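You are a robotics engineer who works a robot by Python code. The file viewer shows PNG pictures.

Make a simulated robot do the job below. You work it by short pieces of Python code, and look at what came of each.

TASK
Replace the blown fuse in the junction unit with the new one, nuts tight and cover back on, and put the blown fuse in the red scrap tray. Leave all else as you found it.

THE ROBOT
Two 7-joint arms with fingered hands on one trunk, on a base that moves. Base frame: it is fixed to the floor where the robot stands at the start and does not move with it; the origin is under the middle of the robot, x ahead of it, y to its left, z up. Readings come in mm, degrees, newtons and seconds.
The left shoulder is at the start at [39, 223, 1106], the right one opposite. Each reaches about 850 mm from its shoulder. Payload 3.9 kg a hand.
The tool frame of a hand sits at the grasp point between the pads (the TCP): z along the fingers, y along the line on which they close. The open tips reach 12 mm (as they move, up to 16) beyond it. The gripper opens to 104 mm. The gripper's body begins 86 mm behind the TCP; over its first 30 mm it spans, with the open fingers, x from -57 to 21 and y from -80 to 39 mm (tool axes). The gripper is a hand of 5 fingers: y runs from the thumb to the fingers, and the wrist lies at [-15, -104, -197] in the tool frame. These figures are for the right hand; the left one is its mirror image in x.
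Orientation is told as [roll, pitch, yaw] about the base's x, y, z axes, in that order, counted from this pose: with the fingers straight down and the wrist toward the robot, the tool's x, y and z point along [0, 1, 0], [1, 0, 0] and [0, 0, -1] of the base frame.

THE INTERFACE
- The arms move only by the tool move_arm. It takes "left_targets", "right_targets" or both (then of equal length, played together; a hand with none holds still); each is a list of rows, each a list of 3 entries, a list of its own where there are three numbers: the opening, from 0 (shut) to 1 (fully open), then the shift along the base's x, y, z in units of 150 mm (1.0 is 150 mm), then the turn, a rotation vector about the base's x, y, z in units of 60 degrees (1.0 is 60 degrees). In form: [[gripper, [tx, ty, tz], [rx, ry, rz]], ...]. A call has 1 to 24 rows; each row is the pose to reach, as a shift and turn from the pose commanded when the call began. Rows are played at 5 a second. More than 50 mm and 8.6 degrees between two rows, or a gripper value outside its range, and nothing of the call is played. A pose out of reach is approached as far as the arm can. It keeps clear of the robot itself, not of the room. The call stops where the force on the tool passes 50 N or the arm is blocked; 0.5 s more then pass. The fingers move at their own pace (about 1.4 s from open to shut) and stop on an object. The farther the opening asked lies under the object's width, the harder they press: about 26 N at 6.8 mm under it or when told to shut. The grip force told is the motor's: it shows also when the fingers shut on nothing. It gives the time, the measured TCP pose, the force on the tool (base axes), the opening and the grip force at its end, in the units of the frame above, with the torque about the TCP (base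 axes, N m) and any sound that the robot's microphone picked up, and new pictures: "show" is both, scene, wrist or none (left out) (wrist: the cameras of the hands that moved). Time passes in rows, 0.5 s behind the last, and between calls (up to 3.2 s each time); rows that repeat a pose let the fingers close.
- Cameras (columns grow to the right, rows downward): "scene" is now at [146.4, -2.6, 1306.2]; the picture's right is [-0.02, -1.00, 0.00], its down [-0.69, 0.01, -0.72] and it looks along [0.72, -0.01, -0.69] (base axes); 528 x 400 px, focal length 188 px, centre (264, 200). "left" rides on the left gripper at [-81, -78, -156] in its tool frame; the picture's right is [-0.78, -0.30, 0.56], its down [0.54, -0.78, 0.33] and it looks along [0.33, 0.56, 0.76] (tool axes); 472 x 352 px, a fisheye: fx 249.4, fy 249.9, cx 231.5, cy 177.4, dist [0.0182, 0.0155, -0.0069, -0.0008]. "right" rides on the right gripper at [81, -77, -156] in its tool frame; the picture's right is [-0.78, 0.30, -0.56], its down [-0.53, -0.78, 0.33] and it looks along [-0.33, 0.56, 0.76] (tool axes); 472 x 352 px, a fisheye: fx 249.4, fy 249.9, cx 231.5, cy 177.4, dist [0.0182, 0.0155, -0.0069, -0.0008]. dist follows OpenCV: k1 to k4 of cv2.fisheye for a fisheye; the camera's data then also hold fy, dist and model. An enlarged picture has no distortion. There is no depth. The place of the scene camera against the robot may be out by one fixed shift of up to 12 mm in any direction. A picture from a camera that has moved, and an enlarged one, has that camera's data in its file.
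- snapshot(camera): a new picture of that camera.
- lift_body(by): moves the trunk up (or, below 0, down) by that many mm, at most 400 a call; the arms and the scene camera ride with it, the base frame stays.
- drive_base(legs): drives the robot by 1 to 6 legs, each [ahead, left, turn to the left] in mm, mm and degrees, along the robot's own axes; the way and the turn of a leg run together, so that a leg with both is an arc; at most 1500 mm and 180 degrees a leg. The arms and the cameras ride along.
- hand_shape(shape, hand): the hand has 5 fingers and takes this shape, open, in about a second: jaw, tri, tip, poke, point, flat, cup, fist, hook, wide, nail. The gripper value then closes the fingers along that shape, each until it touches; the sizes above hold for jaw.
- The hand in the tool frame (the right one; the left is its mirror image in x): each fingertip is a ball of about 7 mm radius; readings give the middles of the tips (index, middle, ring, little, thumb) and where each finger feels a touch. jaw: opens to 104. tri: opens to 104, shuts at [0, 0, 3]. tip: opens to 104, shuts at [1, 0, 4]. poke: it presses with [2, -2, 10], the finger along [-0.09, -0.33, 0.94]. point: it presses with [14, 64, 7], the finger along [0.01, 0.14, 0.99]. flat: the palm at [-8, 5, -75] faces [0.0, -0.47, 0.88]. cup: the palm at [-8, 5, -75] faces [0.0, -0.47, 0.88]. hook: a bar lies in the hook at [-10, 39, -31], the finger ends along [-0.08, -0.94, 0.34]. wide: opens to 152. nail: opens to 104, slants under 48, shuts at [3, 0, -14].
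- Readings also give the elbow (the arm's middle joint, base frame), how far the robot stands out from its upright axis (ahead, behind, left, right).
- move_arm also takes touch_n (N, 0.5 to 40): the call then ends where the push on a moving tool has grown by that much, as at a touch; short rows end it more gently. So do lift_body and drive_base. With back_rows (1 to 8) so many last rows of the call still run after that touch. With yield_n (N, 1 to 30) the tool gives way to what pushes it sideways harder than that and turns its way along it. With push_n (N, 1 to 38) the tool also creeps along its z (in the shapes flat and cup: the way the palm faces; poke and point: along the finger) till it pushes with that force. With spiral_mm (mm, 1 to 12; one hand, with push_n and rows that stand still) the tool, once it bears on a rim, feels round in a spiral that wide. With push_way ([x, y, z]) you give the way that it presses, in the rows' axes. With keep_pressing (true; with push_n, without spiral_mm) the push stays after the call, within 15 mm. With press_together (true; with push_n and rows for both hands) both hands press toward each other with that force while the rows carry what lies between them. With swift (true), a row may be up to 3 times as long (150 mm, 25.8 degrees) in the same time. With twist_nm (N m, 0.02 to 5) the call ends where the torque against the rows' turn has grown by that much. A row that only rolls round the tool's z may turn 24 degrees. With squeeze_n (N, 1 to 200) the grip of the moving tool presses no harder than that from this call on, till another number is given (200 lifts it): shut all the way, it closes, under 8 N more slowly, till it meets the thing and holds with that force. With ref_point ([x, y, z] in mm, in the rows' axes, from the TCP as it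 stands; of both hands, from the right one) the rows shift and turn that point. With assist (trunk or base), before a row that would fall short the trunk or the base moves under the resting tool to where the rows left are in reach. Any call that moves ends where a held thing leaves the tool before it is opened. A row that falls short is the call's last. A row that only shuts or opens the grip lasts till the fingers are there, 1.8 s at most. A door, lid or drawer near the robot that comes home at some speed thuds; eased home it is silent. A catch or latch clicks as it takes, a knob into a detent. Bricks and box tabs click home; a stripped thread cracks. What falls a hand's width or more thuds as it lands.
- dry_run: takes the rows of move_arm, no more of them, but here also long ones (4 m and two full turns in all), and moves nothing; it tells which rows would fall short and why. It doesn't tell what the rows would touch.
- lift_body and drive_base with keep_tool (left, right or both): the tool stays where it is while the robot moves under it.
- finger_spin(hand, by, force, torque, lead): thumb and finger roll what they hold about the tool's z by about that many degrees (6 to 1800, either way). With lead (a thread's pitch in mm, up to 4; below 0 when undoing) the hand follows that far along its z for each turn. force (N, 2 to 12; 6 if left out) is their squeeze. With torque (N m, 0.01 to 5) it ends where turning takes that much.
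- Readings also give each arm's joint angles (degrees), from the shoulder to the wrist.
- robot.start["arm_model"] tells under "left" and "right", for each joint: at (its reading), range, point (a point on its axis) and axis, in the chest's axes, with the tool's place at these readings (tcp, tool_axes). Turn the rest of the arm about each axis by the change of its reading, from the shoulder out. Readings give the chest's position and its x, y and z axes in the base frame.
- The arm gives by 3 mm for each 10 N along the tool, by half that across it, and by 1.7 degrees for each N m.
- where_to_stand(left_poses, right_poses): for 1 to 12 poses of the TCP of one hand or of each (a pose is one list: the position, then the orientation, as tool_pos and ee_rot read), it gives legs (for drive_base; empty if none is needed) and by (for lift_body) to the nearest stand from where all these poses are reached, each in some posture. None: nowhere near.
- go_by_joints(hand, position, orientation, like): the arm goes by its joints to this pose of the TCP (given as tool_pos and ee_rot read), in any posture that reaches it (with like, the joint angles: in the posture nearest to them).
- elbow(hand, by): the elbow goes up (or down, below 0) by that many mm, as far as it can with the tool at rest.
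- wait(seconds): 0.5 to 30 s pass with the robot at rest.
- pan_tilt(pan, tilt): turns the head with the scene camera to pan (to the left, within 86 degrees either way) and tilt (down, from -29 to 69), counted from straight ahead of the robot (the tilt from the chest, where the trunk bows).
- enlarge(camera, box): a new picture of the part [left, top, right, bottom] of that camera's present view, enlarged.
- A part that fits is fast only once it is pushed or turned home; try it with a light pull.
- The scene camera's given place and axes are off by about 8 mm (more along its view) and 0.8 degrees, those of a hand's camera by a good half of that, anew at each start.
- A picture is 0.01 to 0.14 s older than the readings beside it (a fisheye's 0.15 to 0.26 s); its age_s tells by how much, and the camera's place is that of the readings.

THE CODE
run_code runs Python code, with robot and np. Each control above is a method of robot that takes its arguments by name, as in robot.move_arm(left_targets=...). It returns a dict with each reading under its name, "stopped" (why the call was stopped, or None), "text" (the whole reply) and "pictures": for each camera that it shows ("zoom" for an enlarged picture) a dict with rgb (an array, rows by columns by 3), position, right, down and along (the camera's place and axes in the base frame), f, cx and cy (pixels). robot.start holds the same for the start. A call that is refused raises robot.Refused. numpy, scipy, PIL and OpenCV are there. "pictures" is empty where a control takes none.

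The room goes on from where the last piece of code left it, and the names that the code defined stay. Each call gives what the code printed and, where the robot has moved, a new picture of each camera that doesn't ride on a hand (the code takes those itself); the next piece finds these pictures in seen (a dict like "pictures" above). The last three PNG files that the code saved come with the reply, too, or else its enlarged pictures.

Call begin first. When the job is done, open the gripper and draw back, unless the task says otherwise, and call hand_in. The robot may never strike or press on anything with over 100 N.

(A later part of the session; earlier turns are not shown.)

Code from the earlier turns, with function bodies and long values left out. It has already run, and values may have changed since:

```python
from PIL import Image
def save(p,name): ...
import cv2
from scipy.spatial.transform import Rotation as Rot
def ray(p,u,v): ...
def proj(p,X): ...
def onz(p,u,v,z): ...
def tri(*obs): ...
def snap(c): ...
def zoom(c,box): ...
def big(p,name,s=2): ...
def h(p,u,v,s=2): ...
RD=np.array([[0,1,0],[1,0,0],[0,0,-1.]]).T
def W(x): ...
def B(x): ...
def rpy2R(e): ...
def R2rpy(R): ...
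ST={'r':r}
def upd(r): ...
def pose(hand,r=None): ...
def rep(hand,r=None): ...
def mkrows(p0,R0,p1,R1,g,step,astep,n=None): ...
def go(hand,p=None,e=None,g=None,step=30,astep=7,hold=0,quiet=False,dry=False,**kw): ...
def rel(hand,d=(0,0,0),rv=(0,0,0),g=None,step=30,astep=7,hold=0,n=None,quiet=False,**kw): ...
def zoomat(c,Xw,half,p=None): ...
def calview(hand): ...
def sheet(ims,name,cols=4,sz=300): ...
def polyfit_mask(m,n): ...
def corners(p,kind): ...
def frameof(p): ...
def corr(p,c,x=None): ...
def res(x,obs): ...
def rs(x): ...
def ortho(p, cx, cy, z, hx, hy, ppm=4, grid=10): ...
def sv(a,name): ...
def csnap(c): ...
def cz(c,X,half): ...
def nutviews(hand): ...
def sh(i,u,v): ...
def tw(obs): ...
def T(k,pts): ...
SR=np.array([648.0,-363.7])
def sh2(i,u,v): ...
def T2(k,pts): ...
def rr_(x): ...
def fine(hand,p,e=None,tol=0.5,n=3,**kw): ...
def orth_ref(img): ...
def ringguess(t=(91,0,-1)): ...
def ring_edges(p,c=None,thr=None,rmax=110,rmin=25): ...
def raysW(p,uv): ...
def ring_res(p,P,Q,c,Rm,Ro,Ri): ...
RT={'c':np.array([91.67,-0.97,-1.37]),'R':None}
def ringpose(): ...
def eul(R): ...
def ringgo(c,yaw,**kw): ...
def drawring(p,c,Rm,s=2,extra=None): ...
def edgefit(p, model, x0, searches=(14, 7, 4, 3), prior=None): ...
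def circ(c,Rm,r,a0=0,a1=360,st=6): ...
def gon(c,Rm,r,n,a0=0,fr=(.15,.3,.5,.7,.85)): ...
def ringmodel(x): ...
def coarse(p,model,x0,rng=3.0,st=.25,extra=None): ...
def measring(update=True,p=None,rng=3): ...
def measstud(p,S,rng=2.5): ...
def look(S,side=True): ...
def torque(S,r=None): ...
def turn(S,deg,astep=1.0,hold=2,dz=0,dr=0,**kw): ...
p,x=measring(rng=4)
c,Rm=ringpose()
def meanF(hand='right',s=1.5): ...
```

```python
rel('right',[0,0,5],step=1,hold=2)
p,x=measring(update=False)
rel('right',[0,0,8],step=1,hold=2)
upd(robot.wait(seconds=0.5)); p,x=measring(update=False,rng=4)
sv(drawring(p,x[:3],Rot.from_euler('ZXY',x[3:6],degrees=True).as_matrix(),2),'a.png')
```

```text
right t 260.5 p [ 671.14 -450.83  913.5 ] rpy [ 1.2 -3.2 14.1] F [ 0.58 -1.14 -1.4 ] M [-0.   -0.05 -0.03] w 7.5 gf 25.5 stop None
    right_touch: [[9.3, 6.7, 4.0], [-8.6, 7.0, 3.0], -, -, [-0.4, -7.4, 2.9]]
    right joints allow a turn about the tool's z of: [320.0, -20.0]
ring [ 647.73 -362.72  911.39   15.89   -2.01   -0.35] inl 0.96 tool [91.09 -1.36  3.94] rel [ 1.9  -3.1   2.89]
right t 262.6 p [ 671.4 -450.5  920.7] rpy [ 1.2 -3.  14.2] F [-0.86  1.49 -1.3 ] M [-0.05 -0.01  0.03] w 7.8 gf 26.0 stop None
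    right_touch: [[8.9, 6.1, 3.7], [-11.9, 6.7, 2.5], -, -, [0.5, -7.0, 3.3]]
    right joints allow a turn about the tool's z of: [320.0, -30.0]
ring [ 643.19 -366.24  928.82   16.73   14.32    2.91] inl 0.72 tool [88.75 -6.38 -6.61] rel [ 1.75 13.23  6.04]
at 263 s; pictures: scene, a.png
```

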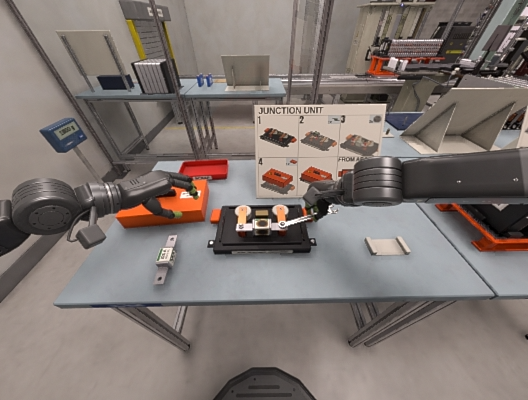

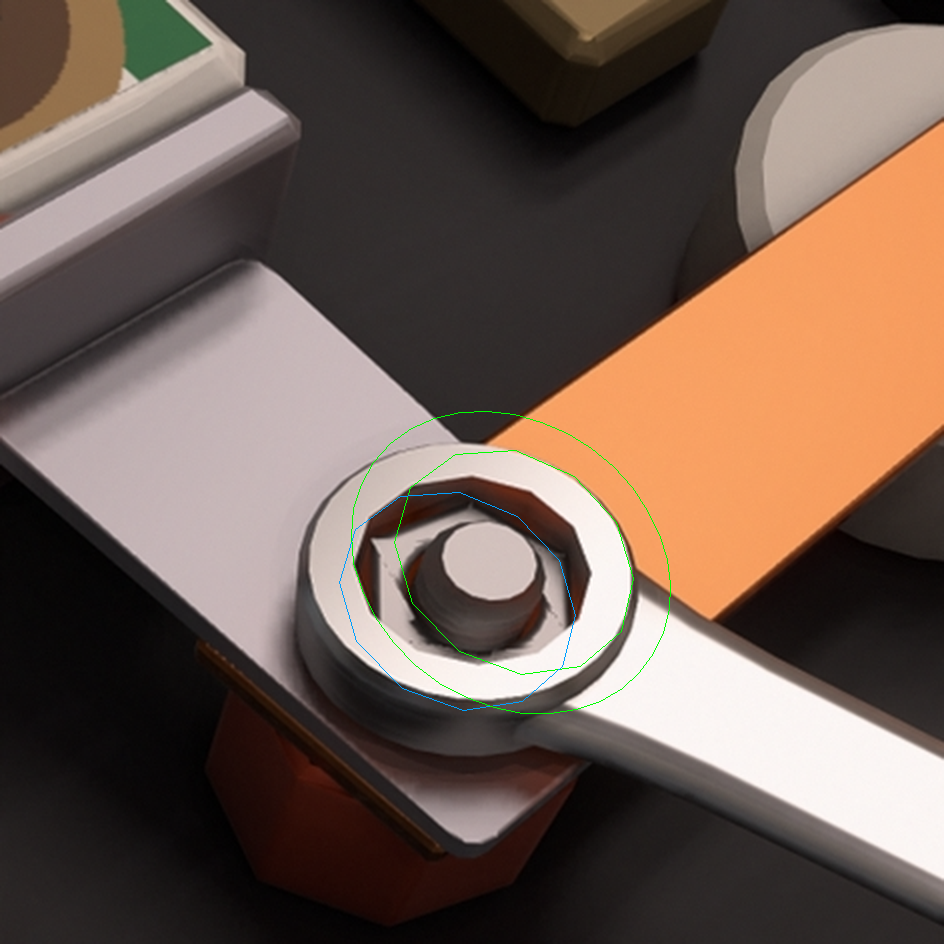

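```python
rel('right',[0,0,-10],step=1.5,hold=2,quiet=True)
ax=np.array([np.cos(np.radians(14)),np.sin(np.radians(14)),0])
ims=[]
for i in range(3):
    rel('right',[0,0,0],ax*4,astep=1,hold=2,quiet=True)
    F,M=meanF(); print(F,M,M@ax,[ST['r']['right_fingertips'][i] for i in (0,1,4)])
    ims.append(cz('left',[*SR,912],39)['rgb']); ims.append(cz('right',[*SR,912],39)['rgb'])
sheet(ims[0::2]+ims[1::2],'a.png',3,472)
```

```text
[-0.28  0.35 -1.  ] [-0.01  0.    0.08] -0.007847763705330829 [[9.2, 10.5, 3.8], [-11.5, 10.8, 3.8], [-0.2, -12.0, 2.9]]
[ 0.8   0.08 -0.8 ] [ 0.06 -0.01 -0.04] 0.059482162867887774 [[8.3, 9.9, 4.8], [-8.6, 10.8, 3.2], [-0.2, -12.0, 2.9]]
[ 0.21  0.23 -0.9 ] [-0.03  0.    0.  ] -0.029741081433943887 [[8.3, 9.9, 4.8], [-8.6, 10.8, 3.2], [-0.2, -12.0, 2.9]]
at 274 s; pictures: scene, a.png
```

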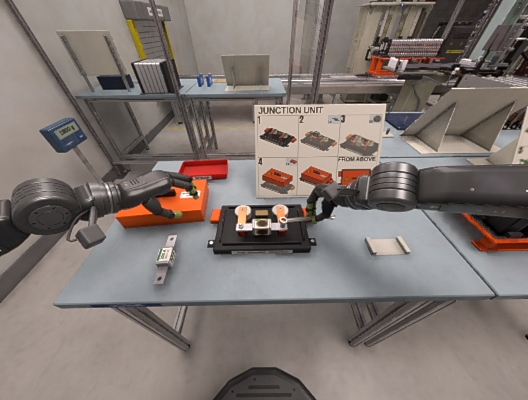

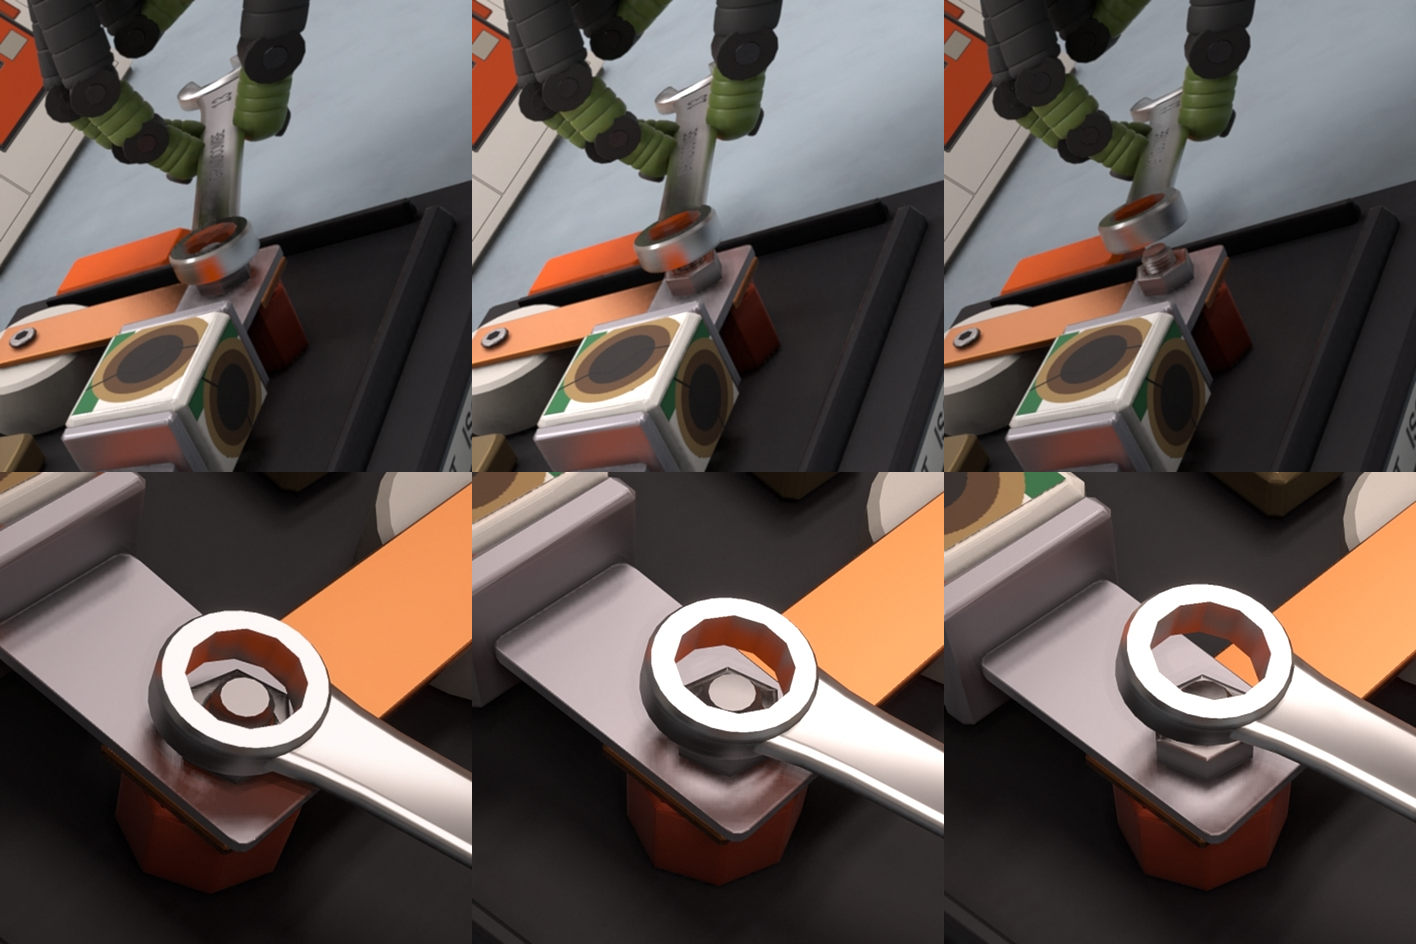

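```python
rel('right',[0,0,30],step=6,quiet=True)
go('right',[620,-560,945],[1,-3,0],step=15,astep=3)
go('right',[611,-663,900],[1,-3,-1.5],step=12,astep=3)
upd(robot.wait(seconds=0.5)); p,x=measring(rng=5)
c,Rm=ringpose(); sv(drawring(p,c,Rm,2),'a.png')
```

```text
right t 277.6 p [ 621.6  -558.59  943.4 ] rpy [ 1.2 -3.   0.1] F [ 0.  0. -1.] M [-0.01 -0.   -0.01] w 7.5 gf 25.9 stop None
    right_touch: [[9.5, 6.2, 3.9], [-9.2, 6.4, 3.2], -, -, [0.5, -7.6, 3.3]]
    right joints allow a turn about the tool's z of: [310.0, -30.0]
right t 280.8 p [ 609.62 -661.69  902.5 ] rpy [ 0.7 -3.1 -1.6] F [ 0.6   0.61 -1.2 ] M [ 0.02  0.01 -0.03] w 7.5 gf 26.2 stop None
    right_touch: [[9.4, 5.8, 4.1], [-8.4, 7.4, 3.0], -, -, [0.3, -7.3, 3.3]]
    right joints allow a turn about the tool's z of: [320.0, -20.0]
ring [ 611.92 -571.85  899.48    0.18   -2.82    0.11] inl 0.98 tool [89.73 -0.56  4.09] rel [ 2.03 -3.42  3.24]
at 281 s; pictures: scene, a.png
```

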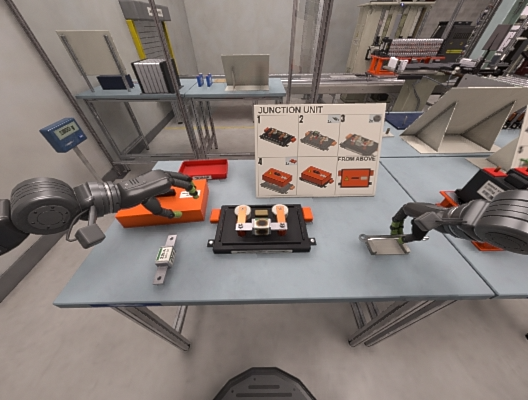

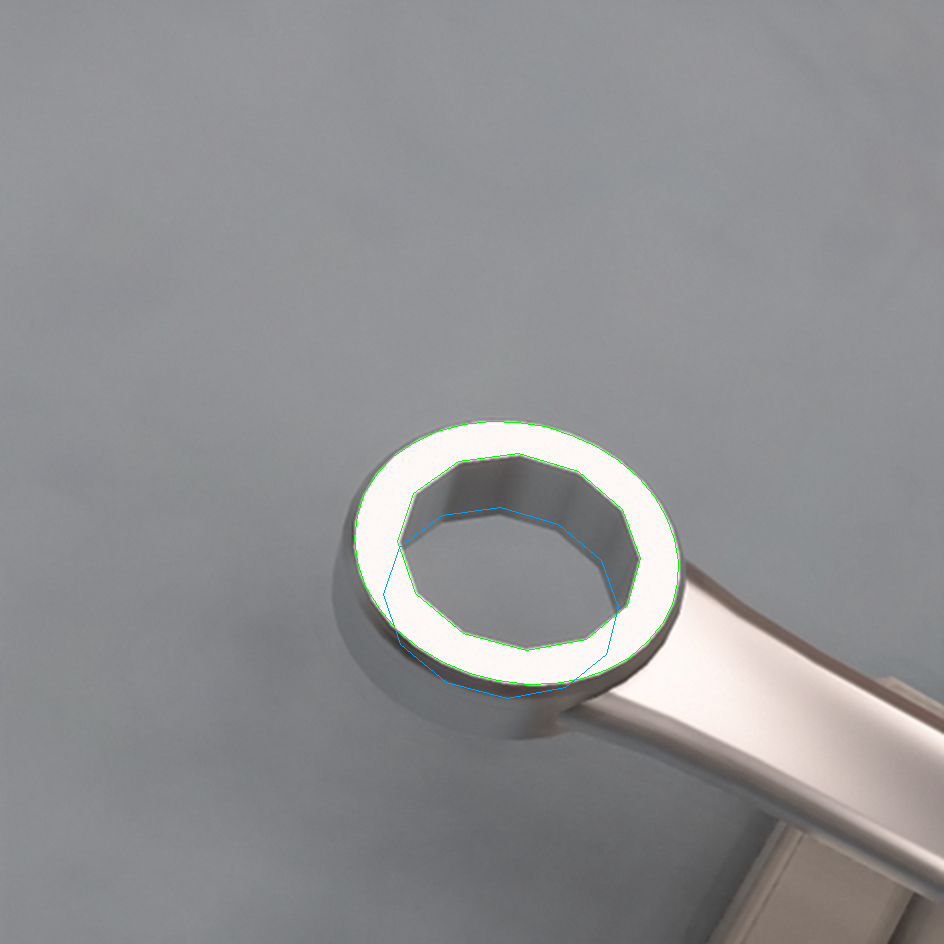

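```python
ringgo([612.5,-572,882],-0.5,step=6,astep=2)
rel('right',[0,0,-14],step=1,touch_n=2.5)
F,M=meanF(); print(F)
big(cz('scene',[611,-655,875],40),'b.png')
```

```text
right t 282.6 p [ 609.61 -663.88  878.9 ] rpy [ 3.6 -2.9 -2.3] F [ 0.42 -0.52 -1.6 ] M [-0.02 -0.02  0.  ] w 7.5 gf 25.5 stop None
    right_touch: [[9.7, 6.0, 4.0], [-9.3, 6.3, 2.9], -, -, [-0.4, -7.1, 3.2]]
    right joints allow a turn about the tool's z of: [320.0, -20.0]
right t 285.4 p [ 610.07 -661.89  871.7 ] rpy [ 3.6 -3.  -2.4] F [-0.76  0.01 -0.2 ] M [0.   0.03 0.  ] w 7.5 gf 26.3 stop stopped in row 12 (right hand): the force on the tool changed by as much as was asked; the commanded pose now lies on the row's line, as far along as the tool got
    right_touch: [[9.7, 5.8, 4.4], [-8.5, 7.3, 3.1], -, -, [0.2, -7.4, 2.6]]
    right joints allow a turn about the tool's z of: [320.0, -20.0]
    stopped in row 12 (right hand): the force on the tool changed by as much as was asked; the commanded pose now lies on the row's line, as far along as the tool got
[-0.61  0.6   0.6 ]
at 287 s; pictures: scene, b.png
```

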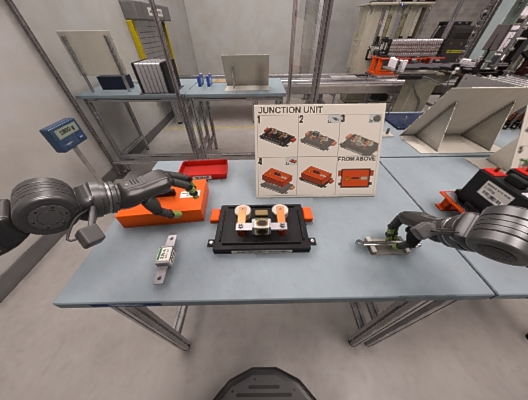

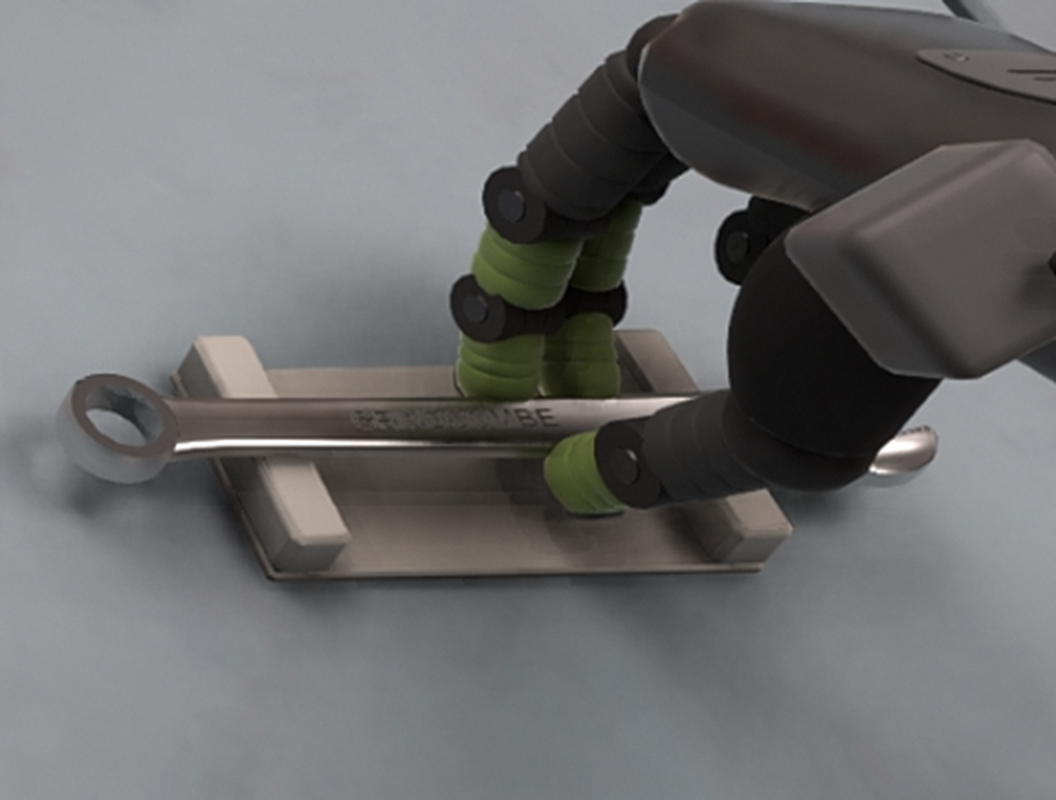

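```python
rel('right',g=0.33,quiet=True)
rel('right',[0,0,70],step=10,quiet=True)
go('right',[648,-400,985],[0,0,0],step=25)
ims=[]
for shp in ('tip','nail'):
    r=upd(robot.hand_shape(shape=shp,hand='right'))
    r=rel('right',g=0.13,hold=2,quiet=True); print(shp,r['right_grip_width'],r['right_fingertips'])
    p_,R_=pose('right')
    z=cz('left',p_+[0,0,10],45)
    q=dict(z)
    # side elevation on plane y=p_y
    jj,ii=np.meshgrid(np.arange(700),np.arange(600)); X=np.stack([p_[0]+35-jj/10,np.full(ii.shape,p_[1]),p_[2]+40-ii/10],-1).reshape(-1,3)
    uv=proj(z,B(X)).reshape(600,700,2).astype(np.float32); a=cv2.remap(z['rgb'],uv[...,0],uv[...,1],cv2.INTER_CUBIC)
    a[::50]=(0,255,255); a[:,::50]=(0,255,255); a[400]=(255,0,0); a[:,350]=(255,0,0); ims.append(a)
sv(np.hstack(ims),'a.png'); big(cz('scene',[611,-655,875],40),'b.png')
```

```text
right t 294.0 p [ 649.51 -398.38  983.6 ] rpy [0.2 0.1 0.1] F [-0.09  0.04  0.3 ] M [ 0.   -0.01  0.03] w 34.2 gf 0.1 stop None
    right joints allow a turn about the tool's z of: [300.0, -50.0]
tip 14.0 [[0.5, 13.6, 4.0], [-9.4, -4.4, -47.1], [-24.7, -7.4, -55.3], [-36.4, -8.2, -60.8], [0.1, -13.7, 2.7]]
nail 13.6 [[2.6, 14.1, -14.2], [-9.4, -4.4, -47.1], [-24.7, -7.4, -55.3], [-37.0, -8.4, -62.1], [1.4, -14.8, -14.7]]
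at 301 s; pictures: scene, a.png, b.png
```

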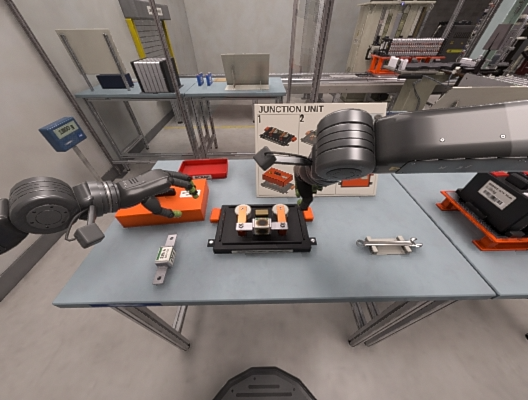

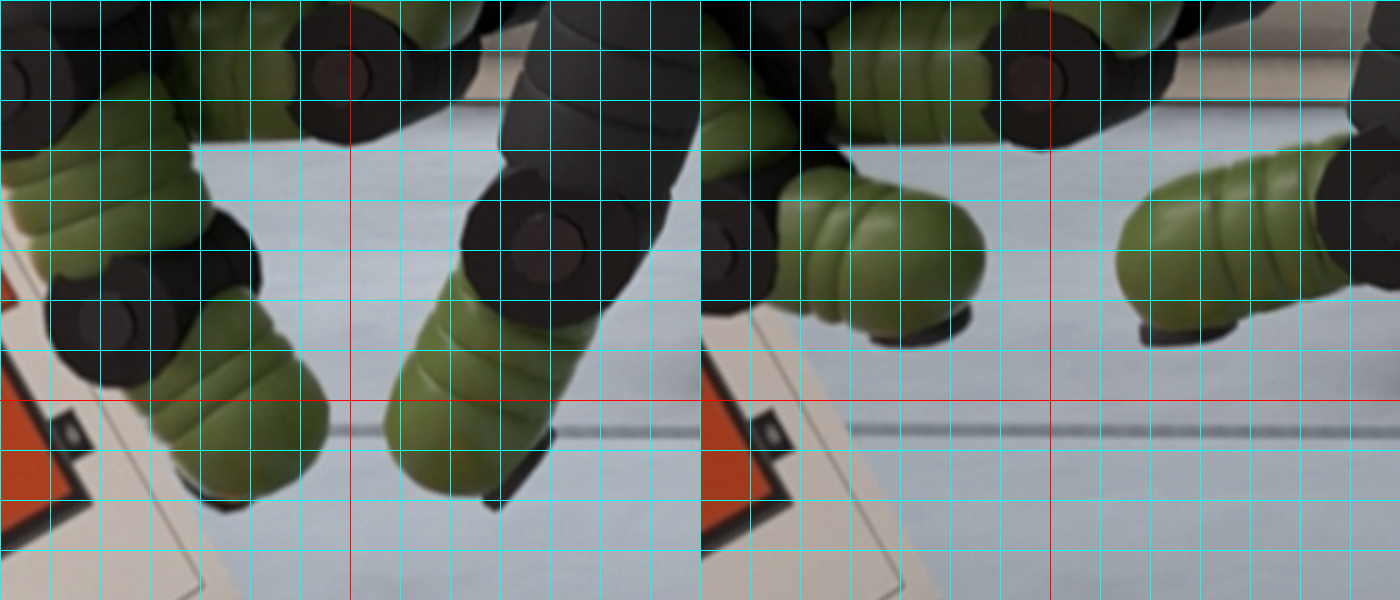

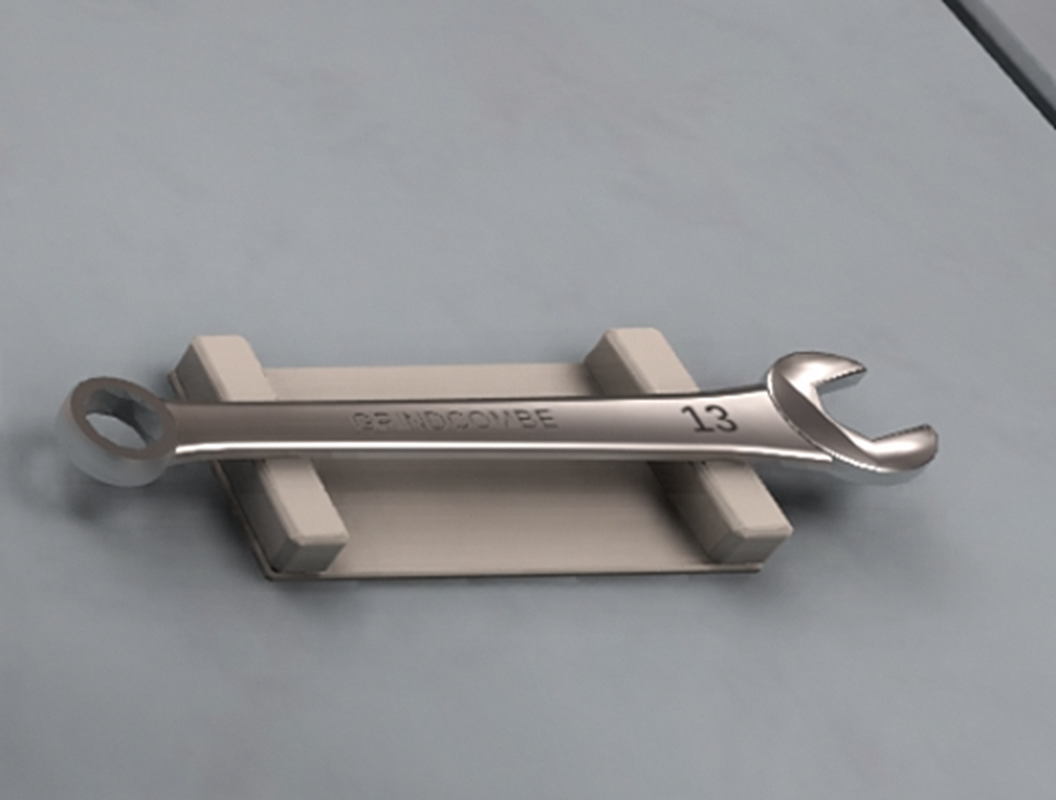

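```python
r=upd(robot.hand_shape(shape='tip',hand='right'))
go('right',[648,-364.2,935],[0,0,0],g=0.21,step=12,hold=2)
rel('right',g=0.21,hold=2,quiet=True)
go('right',[648,-364.2,916],[0,0,0],step=3,touch_n=2.5)
print(ST['r']['right_fingertips'])
def views(X,name='a.png',hand='right',hs=(39,39,44)):
    other='left' if hand=='right' else 'right'
    upd(robot.wait(seconds=0.5))
    a=cz(hand,X,hs[0]); zl=cz(other,X,hs[1]); zs=cz('scene',X,hs[2])
    def crop(p,hw):
        u,v=proj(p,B(X))[0].astype(int); return np.array(Image.fromarray(p['rgb']).crop((u-hw,v-hw,u+hw,v+hw)).resize((620,620),Image.LANCZOS))
    sv(np.hstack([crop(a,200),crop(zl,130),crop(zs,80)]),name); return a,zl,zs
_=views([*SR,910])
```

```text
right t 303.8 p [ 649.46 -364.45  934.5 ] rpy [-0.3  0.   0.2] F [-0.45 -0.02  0.8 ] M [ 0.01 -0.03  0.01] w 22.5 gf 0.0 stop None
    right joints allow a turn about the tool's z of: [300.0, -50.0]
right t 306.4 p [ 647.38 -364.94  917.7 ] rpy [-0.1 -0.3  0. ] F [ 0.31 -0.03 -0.4 ] M [ 0.01  0.   -0.04] w 21.3 gf 0.1 stop None
    right joints allow a turn about the tool's z of: [300.0, -60.0]
[[0.1, 17.4, 4.5], [-9.0, -3.8, -46.6], [-24.8, -7.2, -55.3], [-36.3, -7.0, -62.7], [0.0, -18.8, 3.2]]
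at 307 s; pictures: scene, a.png
```

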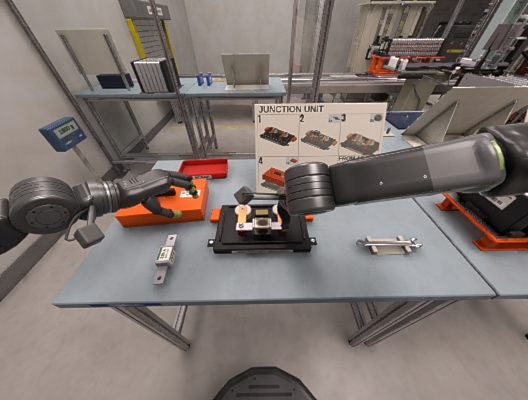

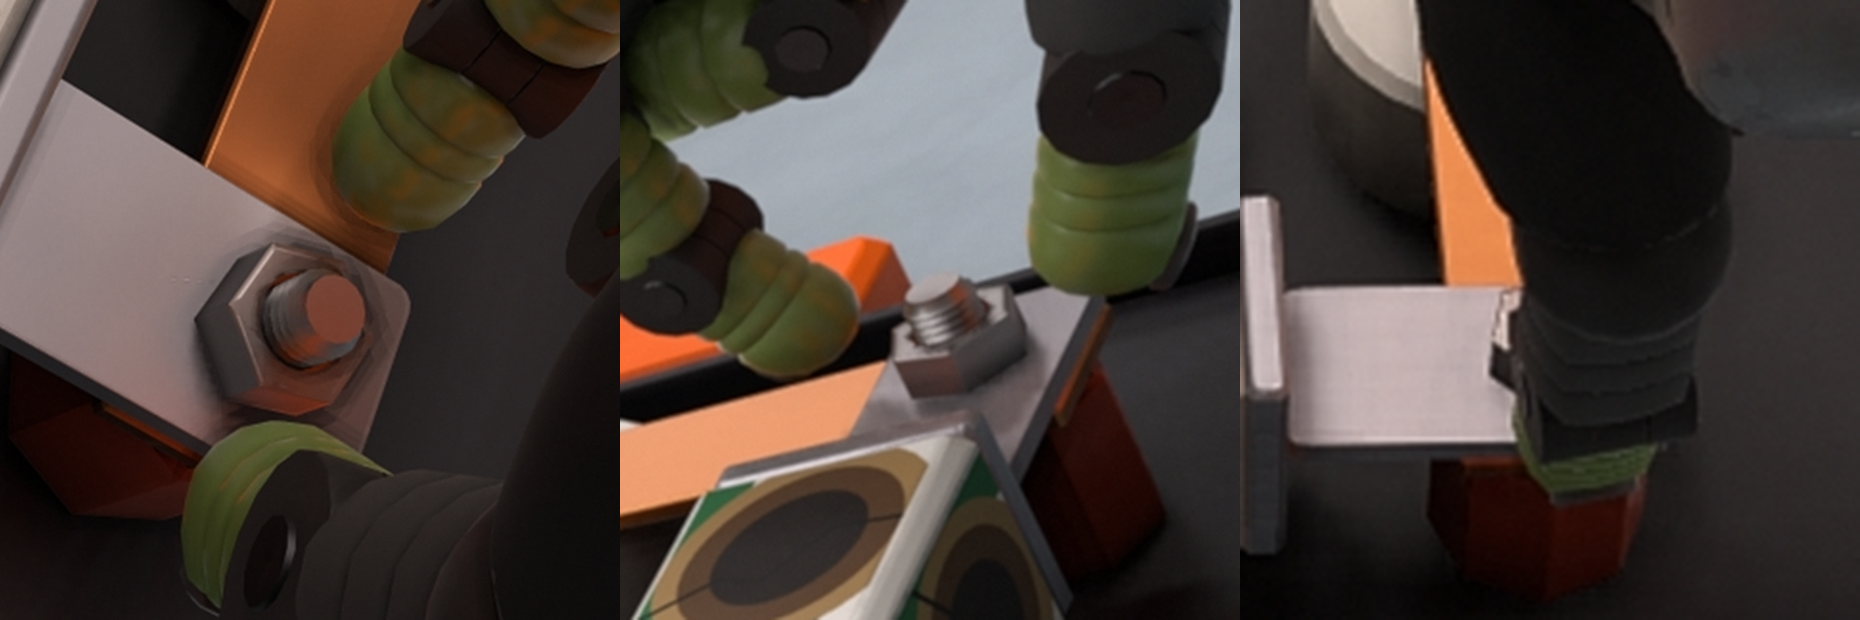

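```python
rel('right',[0.4,0.8,-3],step=1,touch_n=2.5)
r=upd(robot.finger_spin(hand='right',by=-360,force=6,lead=-1.25)); print(r['text'])
_=views([*SR,910])
```

```text
right t 308.6 p [ 646.49 -365.2   914.2 ] rpy [-0.1 -0.4 -0. ] F [ 0.27 -0.12  0.4 ] M [ 0.04  0.01 -0.03] w 21.3 gf 0.1 stop None
    right joints allow a turn about the tool's z of: [300.0, -60.0]
t: 326.2
left_tool_pos: [651.4, 160.3, 977.4]
left_ee_rot: [0.2, -30.0, -20.8]
left_wrist_force: [0.3, 0.3, 0.1]
left_moment: [-0.01, 0.03, -0.01]
left_grip_width: 43.8
left_grasp_force: 0.1
left_shape: jaw
left_fingertips: [[-5.9, 29.2, 3.6], [11.0, 29.9, 4.4], [28.2, 29.9, -0.8], [43.5, 30.8, -11.2], [0.4, -30.4, 3.6]]
left_joint angles: [72.8, 73.6, -67.2, 120.5, 84.1, -27.1, 1.0]
left_elbow: [188.0, 330.2, 1076.2]
right_tool_pos: [737.9, -64.5, 926.4]
right_ee_rot: [-0.1, -0.1, 64.4]
right_wrist_force: [0.5, -0.9, 0.7]
right_moment: [0.05, 0.01, -0.03]
right_grip_width: 0.0
right_grasp_force: 4.2
right_shape: tip
right_fingertips: [[1.9, 3.3, 4.3], [-7.6, -3.1, -55.1], [-25.3, -5.7, -62.0], [-36.7, -5.6, -69.3], [-1.0, -5.0, 3.5]]
right_joint angles: [114.7, 37.4, -111.3, 113.1, -105.2, 45.9, -135.4]
right_elbow: [714.8, -461.2, 1193.9]
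trunk travel left (down, up): [-231.0, 160.0]
robot x, y, heading: [280.8, -211.5, 24.4]
stands out: [547.0, 402.0, 605.0, 479.0]
chest position: [276.4, -212.1, 1116.7]
chest axes: [[0.9074, 0.4097, -0.0943], [-0.4116, 0.9114, -0.0009], [0.0856, 0.0396, 0.9955]]
head pan, tilt: [-1.1, 37.8]
fingers rolled: -220.0
strokes: 2
stopped: the grip shut on nothing
at 327 s; pictures: scene, a.png
```

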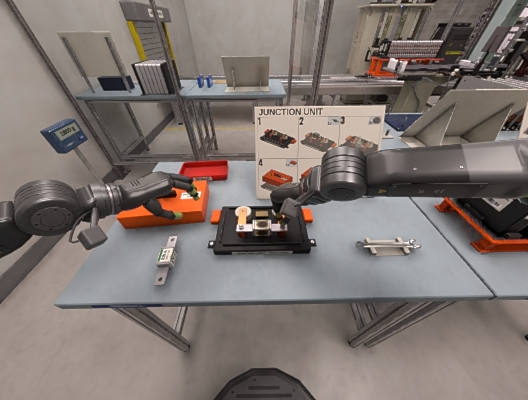

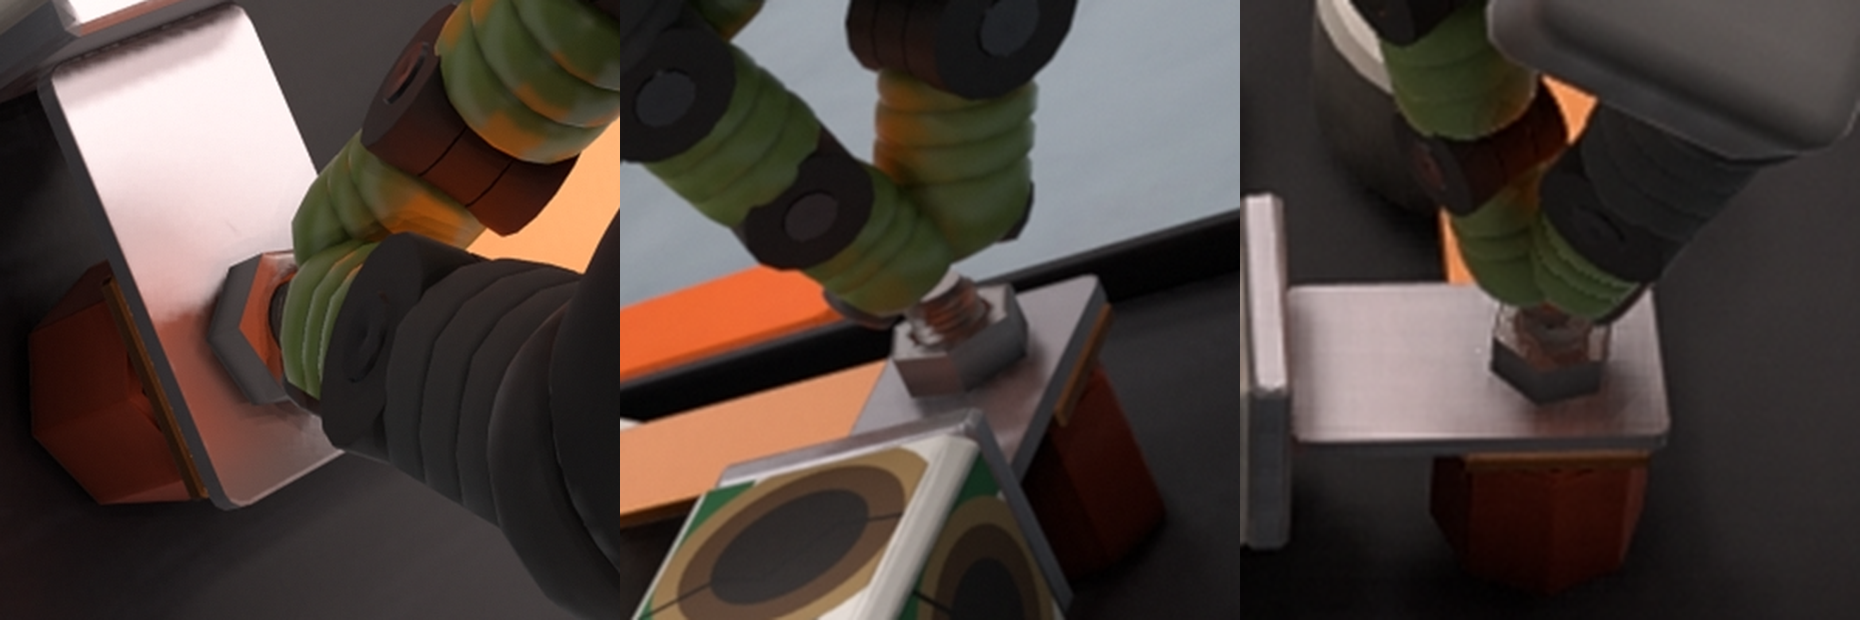

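```python
rel('right',[0,0,3],g=0.2,hold=2,quiet=True)
go('right',[648,-364,922],[0,0,17],astep=6)
rel('right',[0,0,-14],step=1,touch_n=3)
print(ST['r']['right_fingertips'])
_=views([*SR,910])
```

```text
right t 329.1 p [ 647.99 -363.35  921.9 ] rpy [-0.1 -0.1 16.9] F [ 0.05 -0.13 -1.  ] M [0.   0.01 0.01] w 20.8 gf 0.1 stop None
    right joints allow a turn about the tool's z of: [320.0, -40.0]
right t 332.6 p [ 648.24 -364.01  911.3 ] rpy [-0.  -0.3 17.1] F [-0.69 -0.56  2.5 ] M [-0.01 -0.05  0.05] w 18.2 gf 0.1 stop stopped in row 14 (right hand): the force on the tool changed by as much as was asked; the commanded pose now lies on the row's line, as far along as the tool got
    right_touch: [[2.8, 18.4, 12.9], -, -, -, -]
    right joints allow a turn about the tool's z of: [320.0, -40.0]
    stopped in row 14 (right hand): the force on the tool changed by as much as was asked; the commanded pose now lies on the row's line, as far along as the tool got
[[-0.6, 16.8, 3.8], [-7.6, -3.8, -46.8], [-24.6, -6.6, -54.5], [-36.1, -7.5, -62.5], [0.2, -17.5, 3.4]]
at 333 s; pictures: scene, a.png
```

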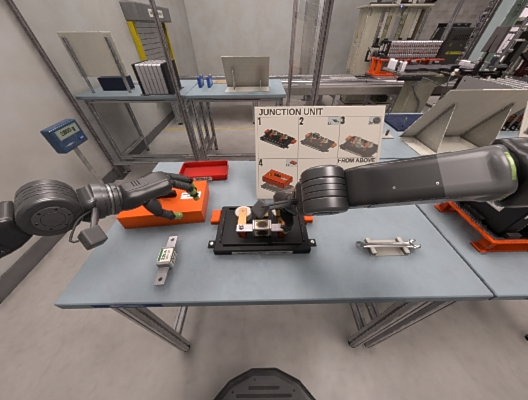

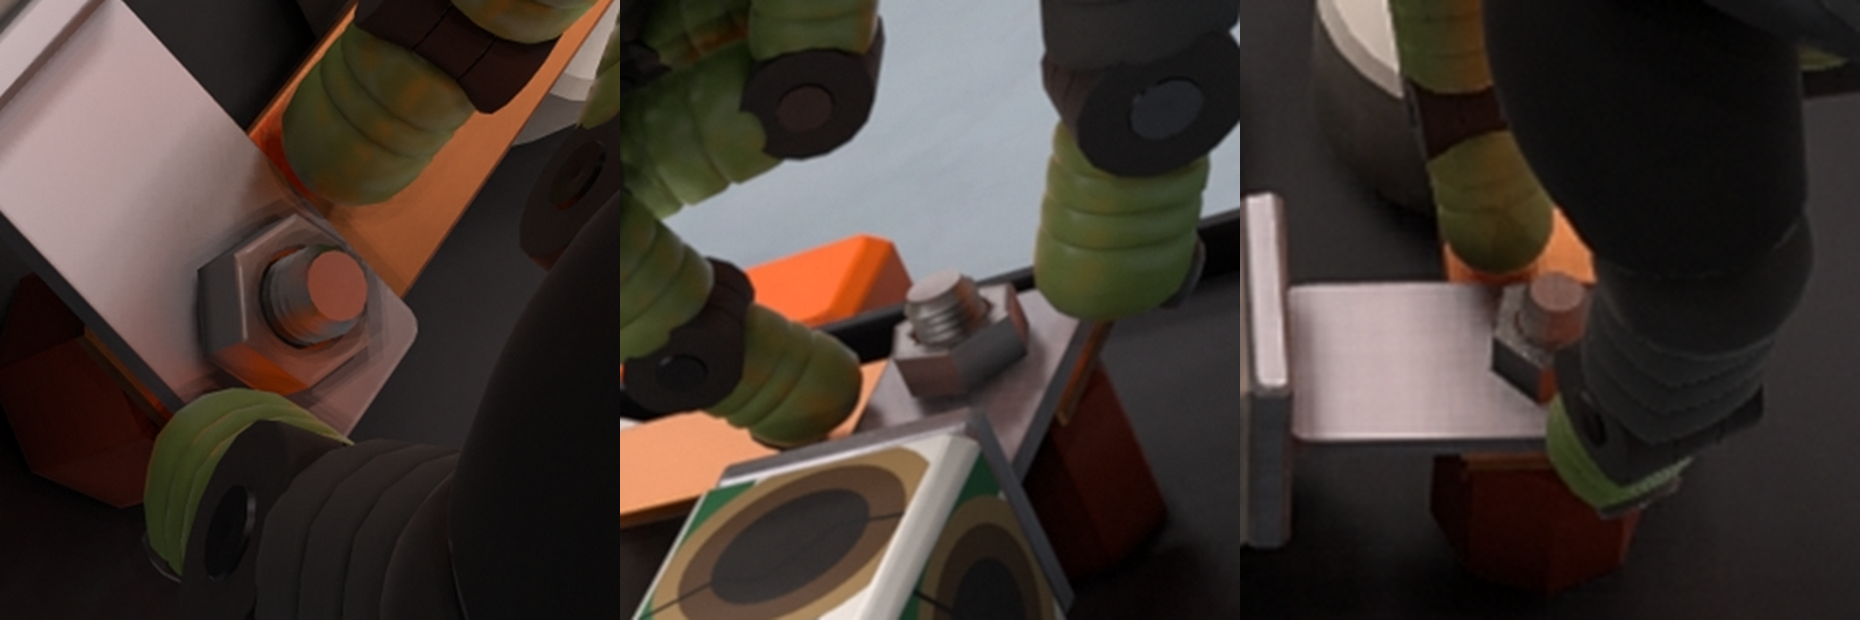

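```python
rel('right',[0,0,3.5],step=1,hold=1)
rel('right',g=0.0,hold=3,squeeze_n=8)
print(ST['r']['right_fingertips'])
_=views([*SR,910])
```

```text
right t 334.2 p [ 648.85 -363.63  913.9 ] rpy [-0.1 -0.3 17. ] F [-0.37  0.39 -0.4 ] M [-0.01 -0.    0.02] w 21.0 gf 0.1 stop None
    right joints allow a turn about the tool's z of: [320.0, -40.0]
right t 336.1 p [ 647.95 -363.44  915.5 ] rpy [ 0.1  0.1 17. ] F [ 0.64 -0.29  3.7 ] M [-0.01 -0.03 -0.01] w 8.5 gf 7.4 stop None
    right_touch: [[1.4, 3.4, 6.0], -, -, -, [-0.2, -4.7, 3.3]]
    right joints allow a turn about the tool's z of: [320.0, -40.0]
[[1.9, 7.1, 3.3], [-8.1, -3.6, -57.1], [-25.0, -6.2, -62.4], [-35.6, -6.1, -68.5], [0.2, -10.0, 2.1]]
at 337 s; pictures: scene, a.png
```

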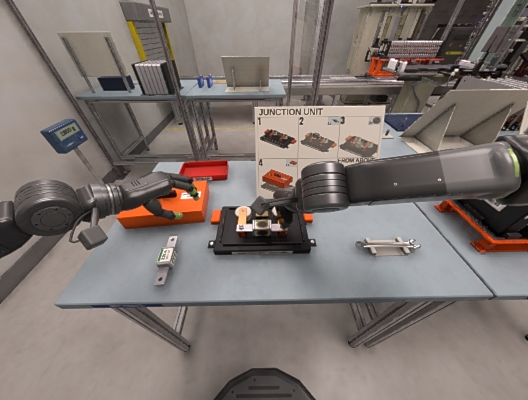

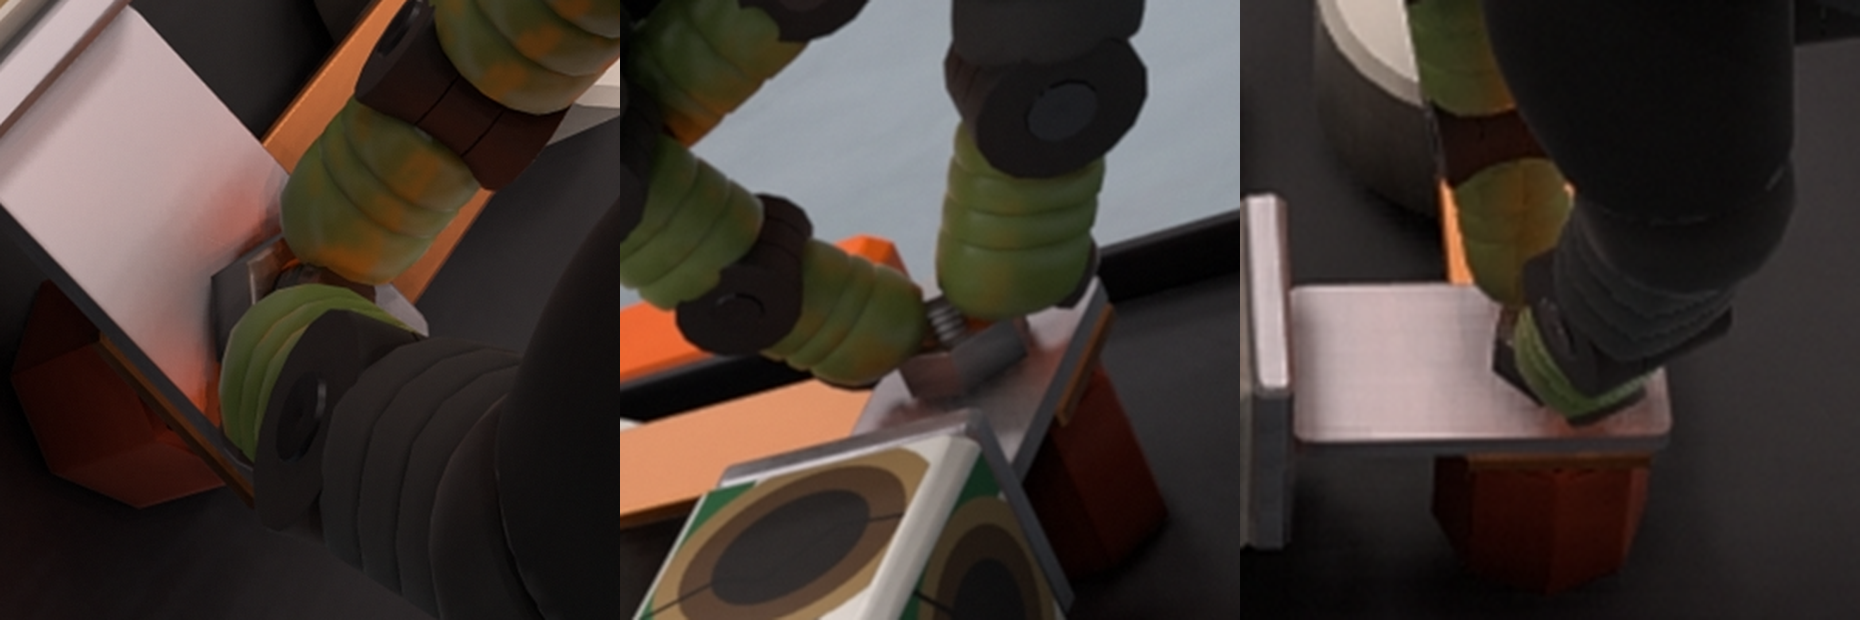

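```python
rel('right',g=0.17,hold=2,quiet=True)
rel('right',g=0.17,hold=8,push_n=4)
print(ST['r']['right_fingertips'])
rel('right',g=0.0,hold=6,squeeze_n=6,push_n=4)
print(ST['r']['right_fingertips'])
_=views([*SR,910])
```

```text
right t 341.0 p [ 649.58 -361.76  911.5 ] rpy [ 0.1  0.1 17. ] F [-0.41 -0.91  4.  ] M [ 0.01 -0.05  0.02] w 18.9 gf 0.1 stop None
    right_touch: [[2.5, 16.9, 11.9], -, -, -, [-1.5, -13.7, 8.6]]
    right joints allow a turn about the tool's z of: [320.0, -40.0]
[[0.6, 14.1, 4.8], [-7.8, -3.6, -46.4], [-25.0, -7.0, -55.8], [-36.3, -7.7, -61.6], [0.5, -17.2, 3.8]]
right t 342.8 p [ 648.8  -362.51  912.6 ] rpy [ 0.1  0.1 17. ] F [ 0.06 -0.36  4.9 ] M [0.   0.01 0.02] w 8.2 gf 6.3 stop None
    right_touch: [[1.8, 9.0, 8.8], -, -, -, [0.3, -10.4, 6.3]]
    right joints allow a turn about the tool's z of: [320.0, -40.0]
[[1.0, 9.9, 4.0], [-7.5, -4.4, -56.1], [-24.7, -6.1, -64.9], [-35.5, -6.4, -70.1], [-0.1, -13.4, 2.2]]
at 343 s; pictures: scene, a.png
```

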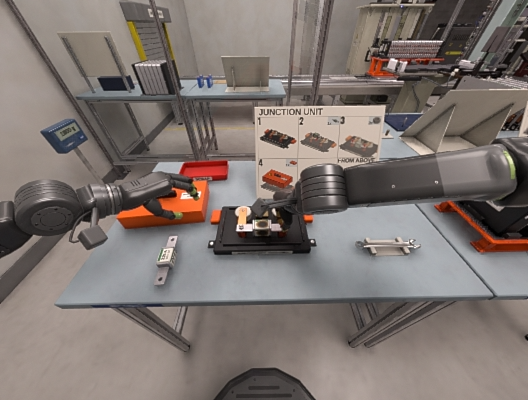

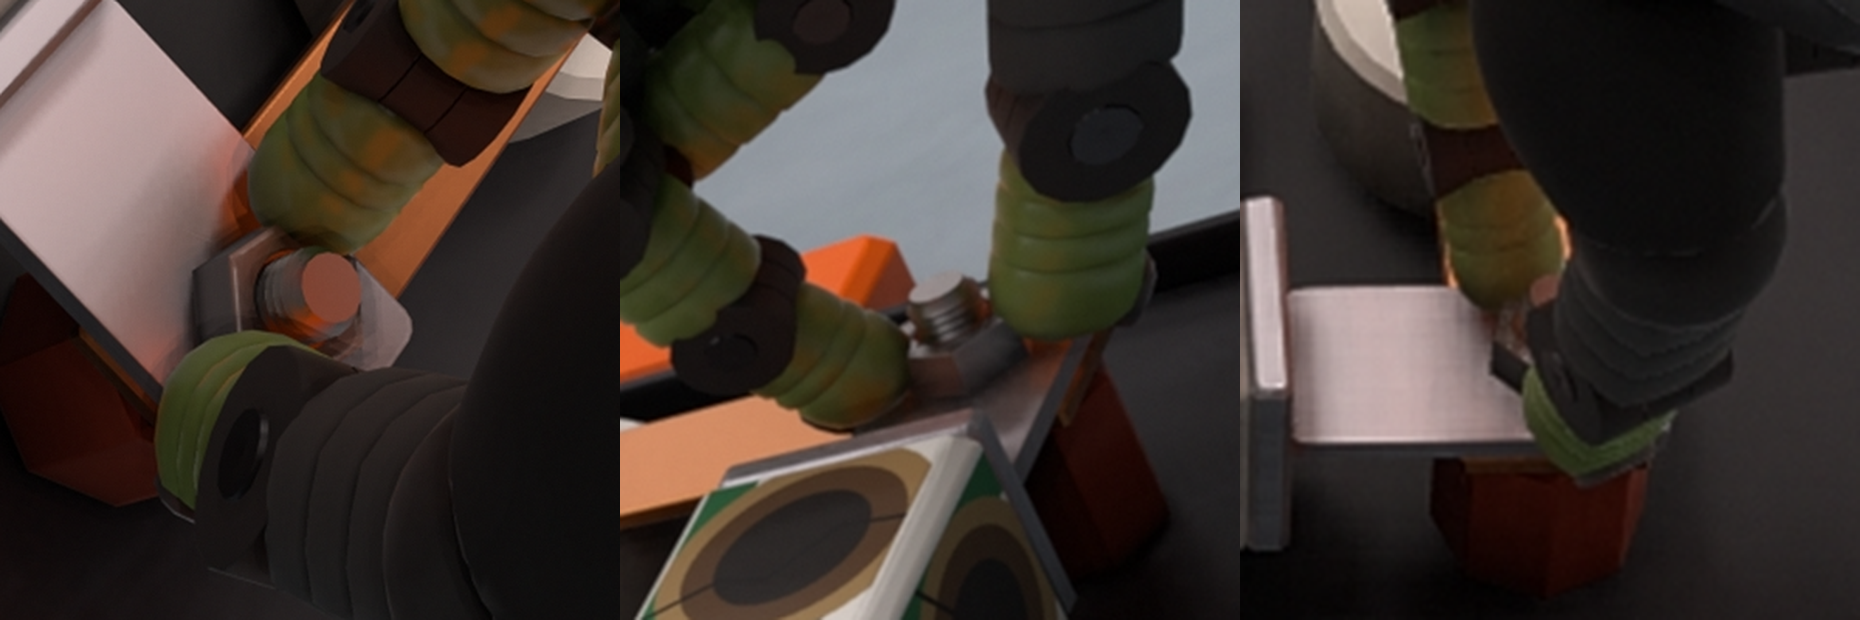

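```python
def mid(hand='right'):
    f=np.array(ST['r'][hand+'_fingertips']); return (f[0]+f[4])/2
p_,R_=pose('right'); m=mid(); d=R_@np.array([0,m[1],0]); d[2]=0
rel('right',d*0.8+[0,0,0.5],hold=2); print(mid())
rel('right',[0,0,0],[0,0,23],astep=5,hold=2)
print(ST['r']['right_fingertips'])
_=views([*SR,910])
```

```text
right t 344.0 p [ 648.23 -362.8   912.7 ] rpy [ 0.1  0.  17. ] F [-0.31 -0.19  2.9 ] M [ 0.03 -0.01 -0.03] w 7.7 gf 6.5 stop None
    right_touch: [[1.9, 9.5, 8.6], -, -, -, [0.5, -8.7, 6.1]]
    right joints allow a turn about the tool's z of: [320.0, -40.0]
[ 0.85 -1.15  3.1 ]
right t 345.5 p [ 649.35 -364.95  911.6 ] rpy [-0.2 -0.1 39.1] F [ 3.2  -3.86  4.2 ] M [ 0.02 -0.07 -0.28] w 7.9 gf 5.6 stop None
    right_touch: [[1.7, 14.1, 12.1], -, -, -, [3.7, -14.6, 12.4]]
    right joints allow a turn about the tool's z of: [340.0, -20.0]
[[-0.3, 12.9, 5.2], [-8.4, -2.7, -58.0], [-25.2, -4.6, -65.0], [-37.0, -5.9, -69.7], [6.9, -13.8, 3.2]]
at 346 s; pictures: scene, a.png
```

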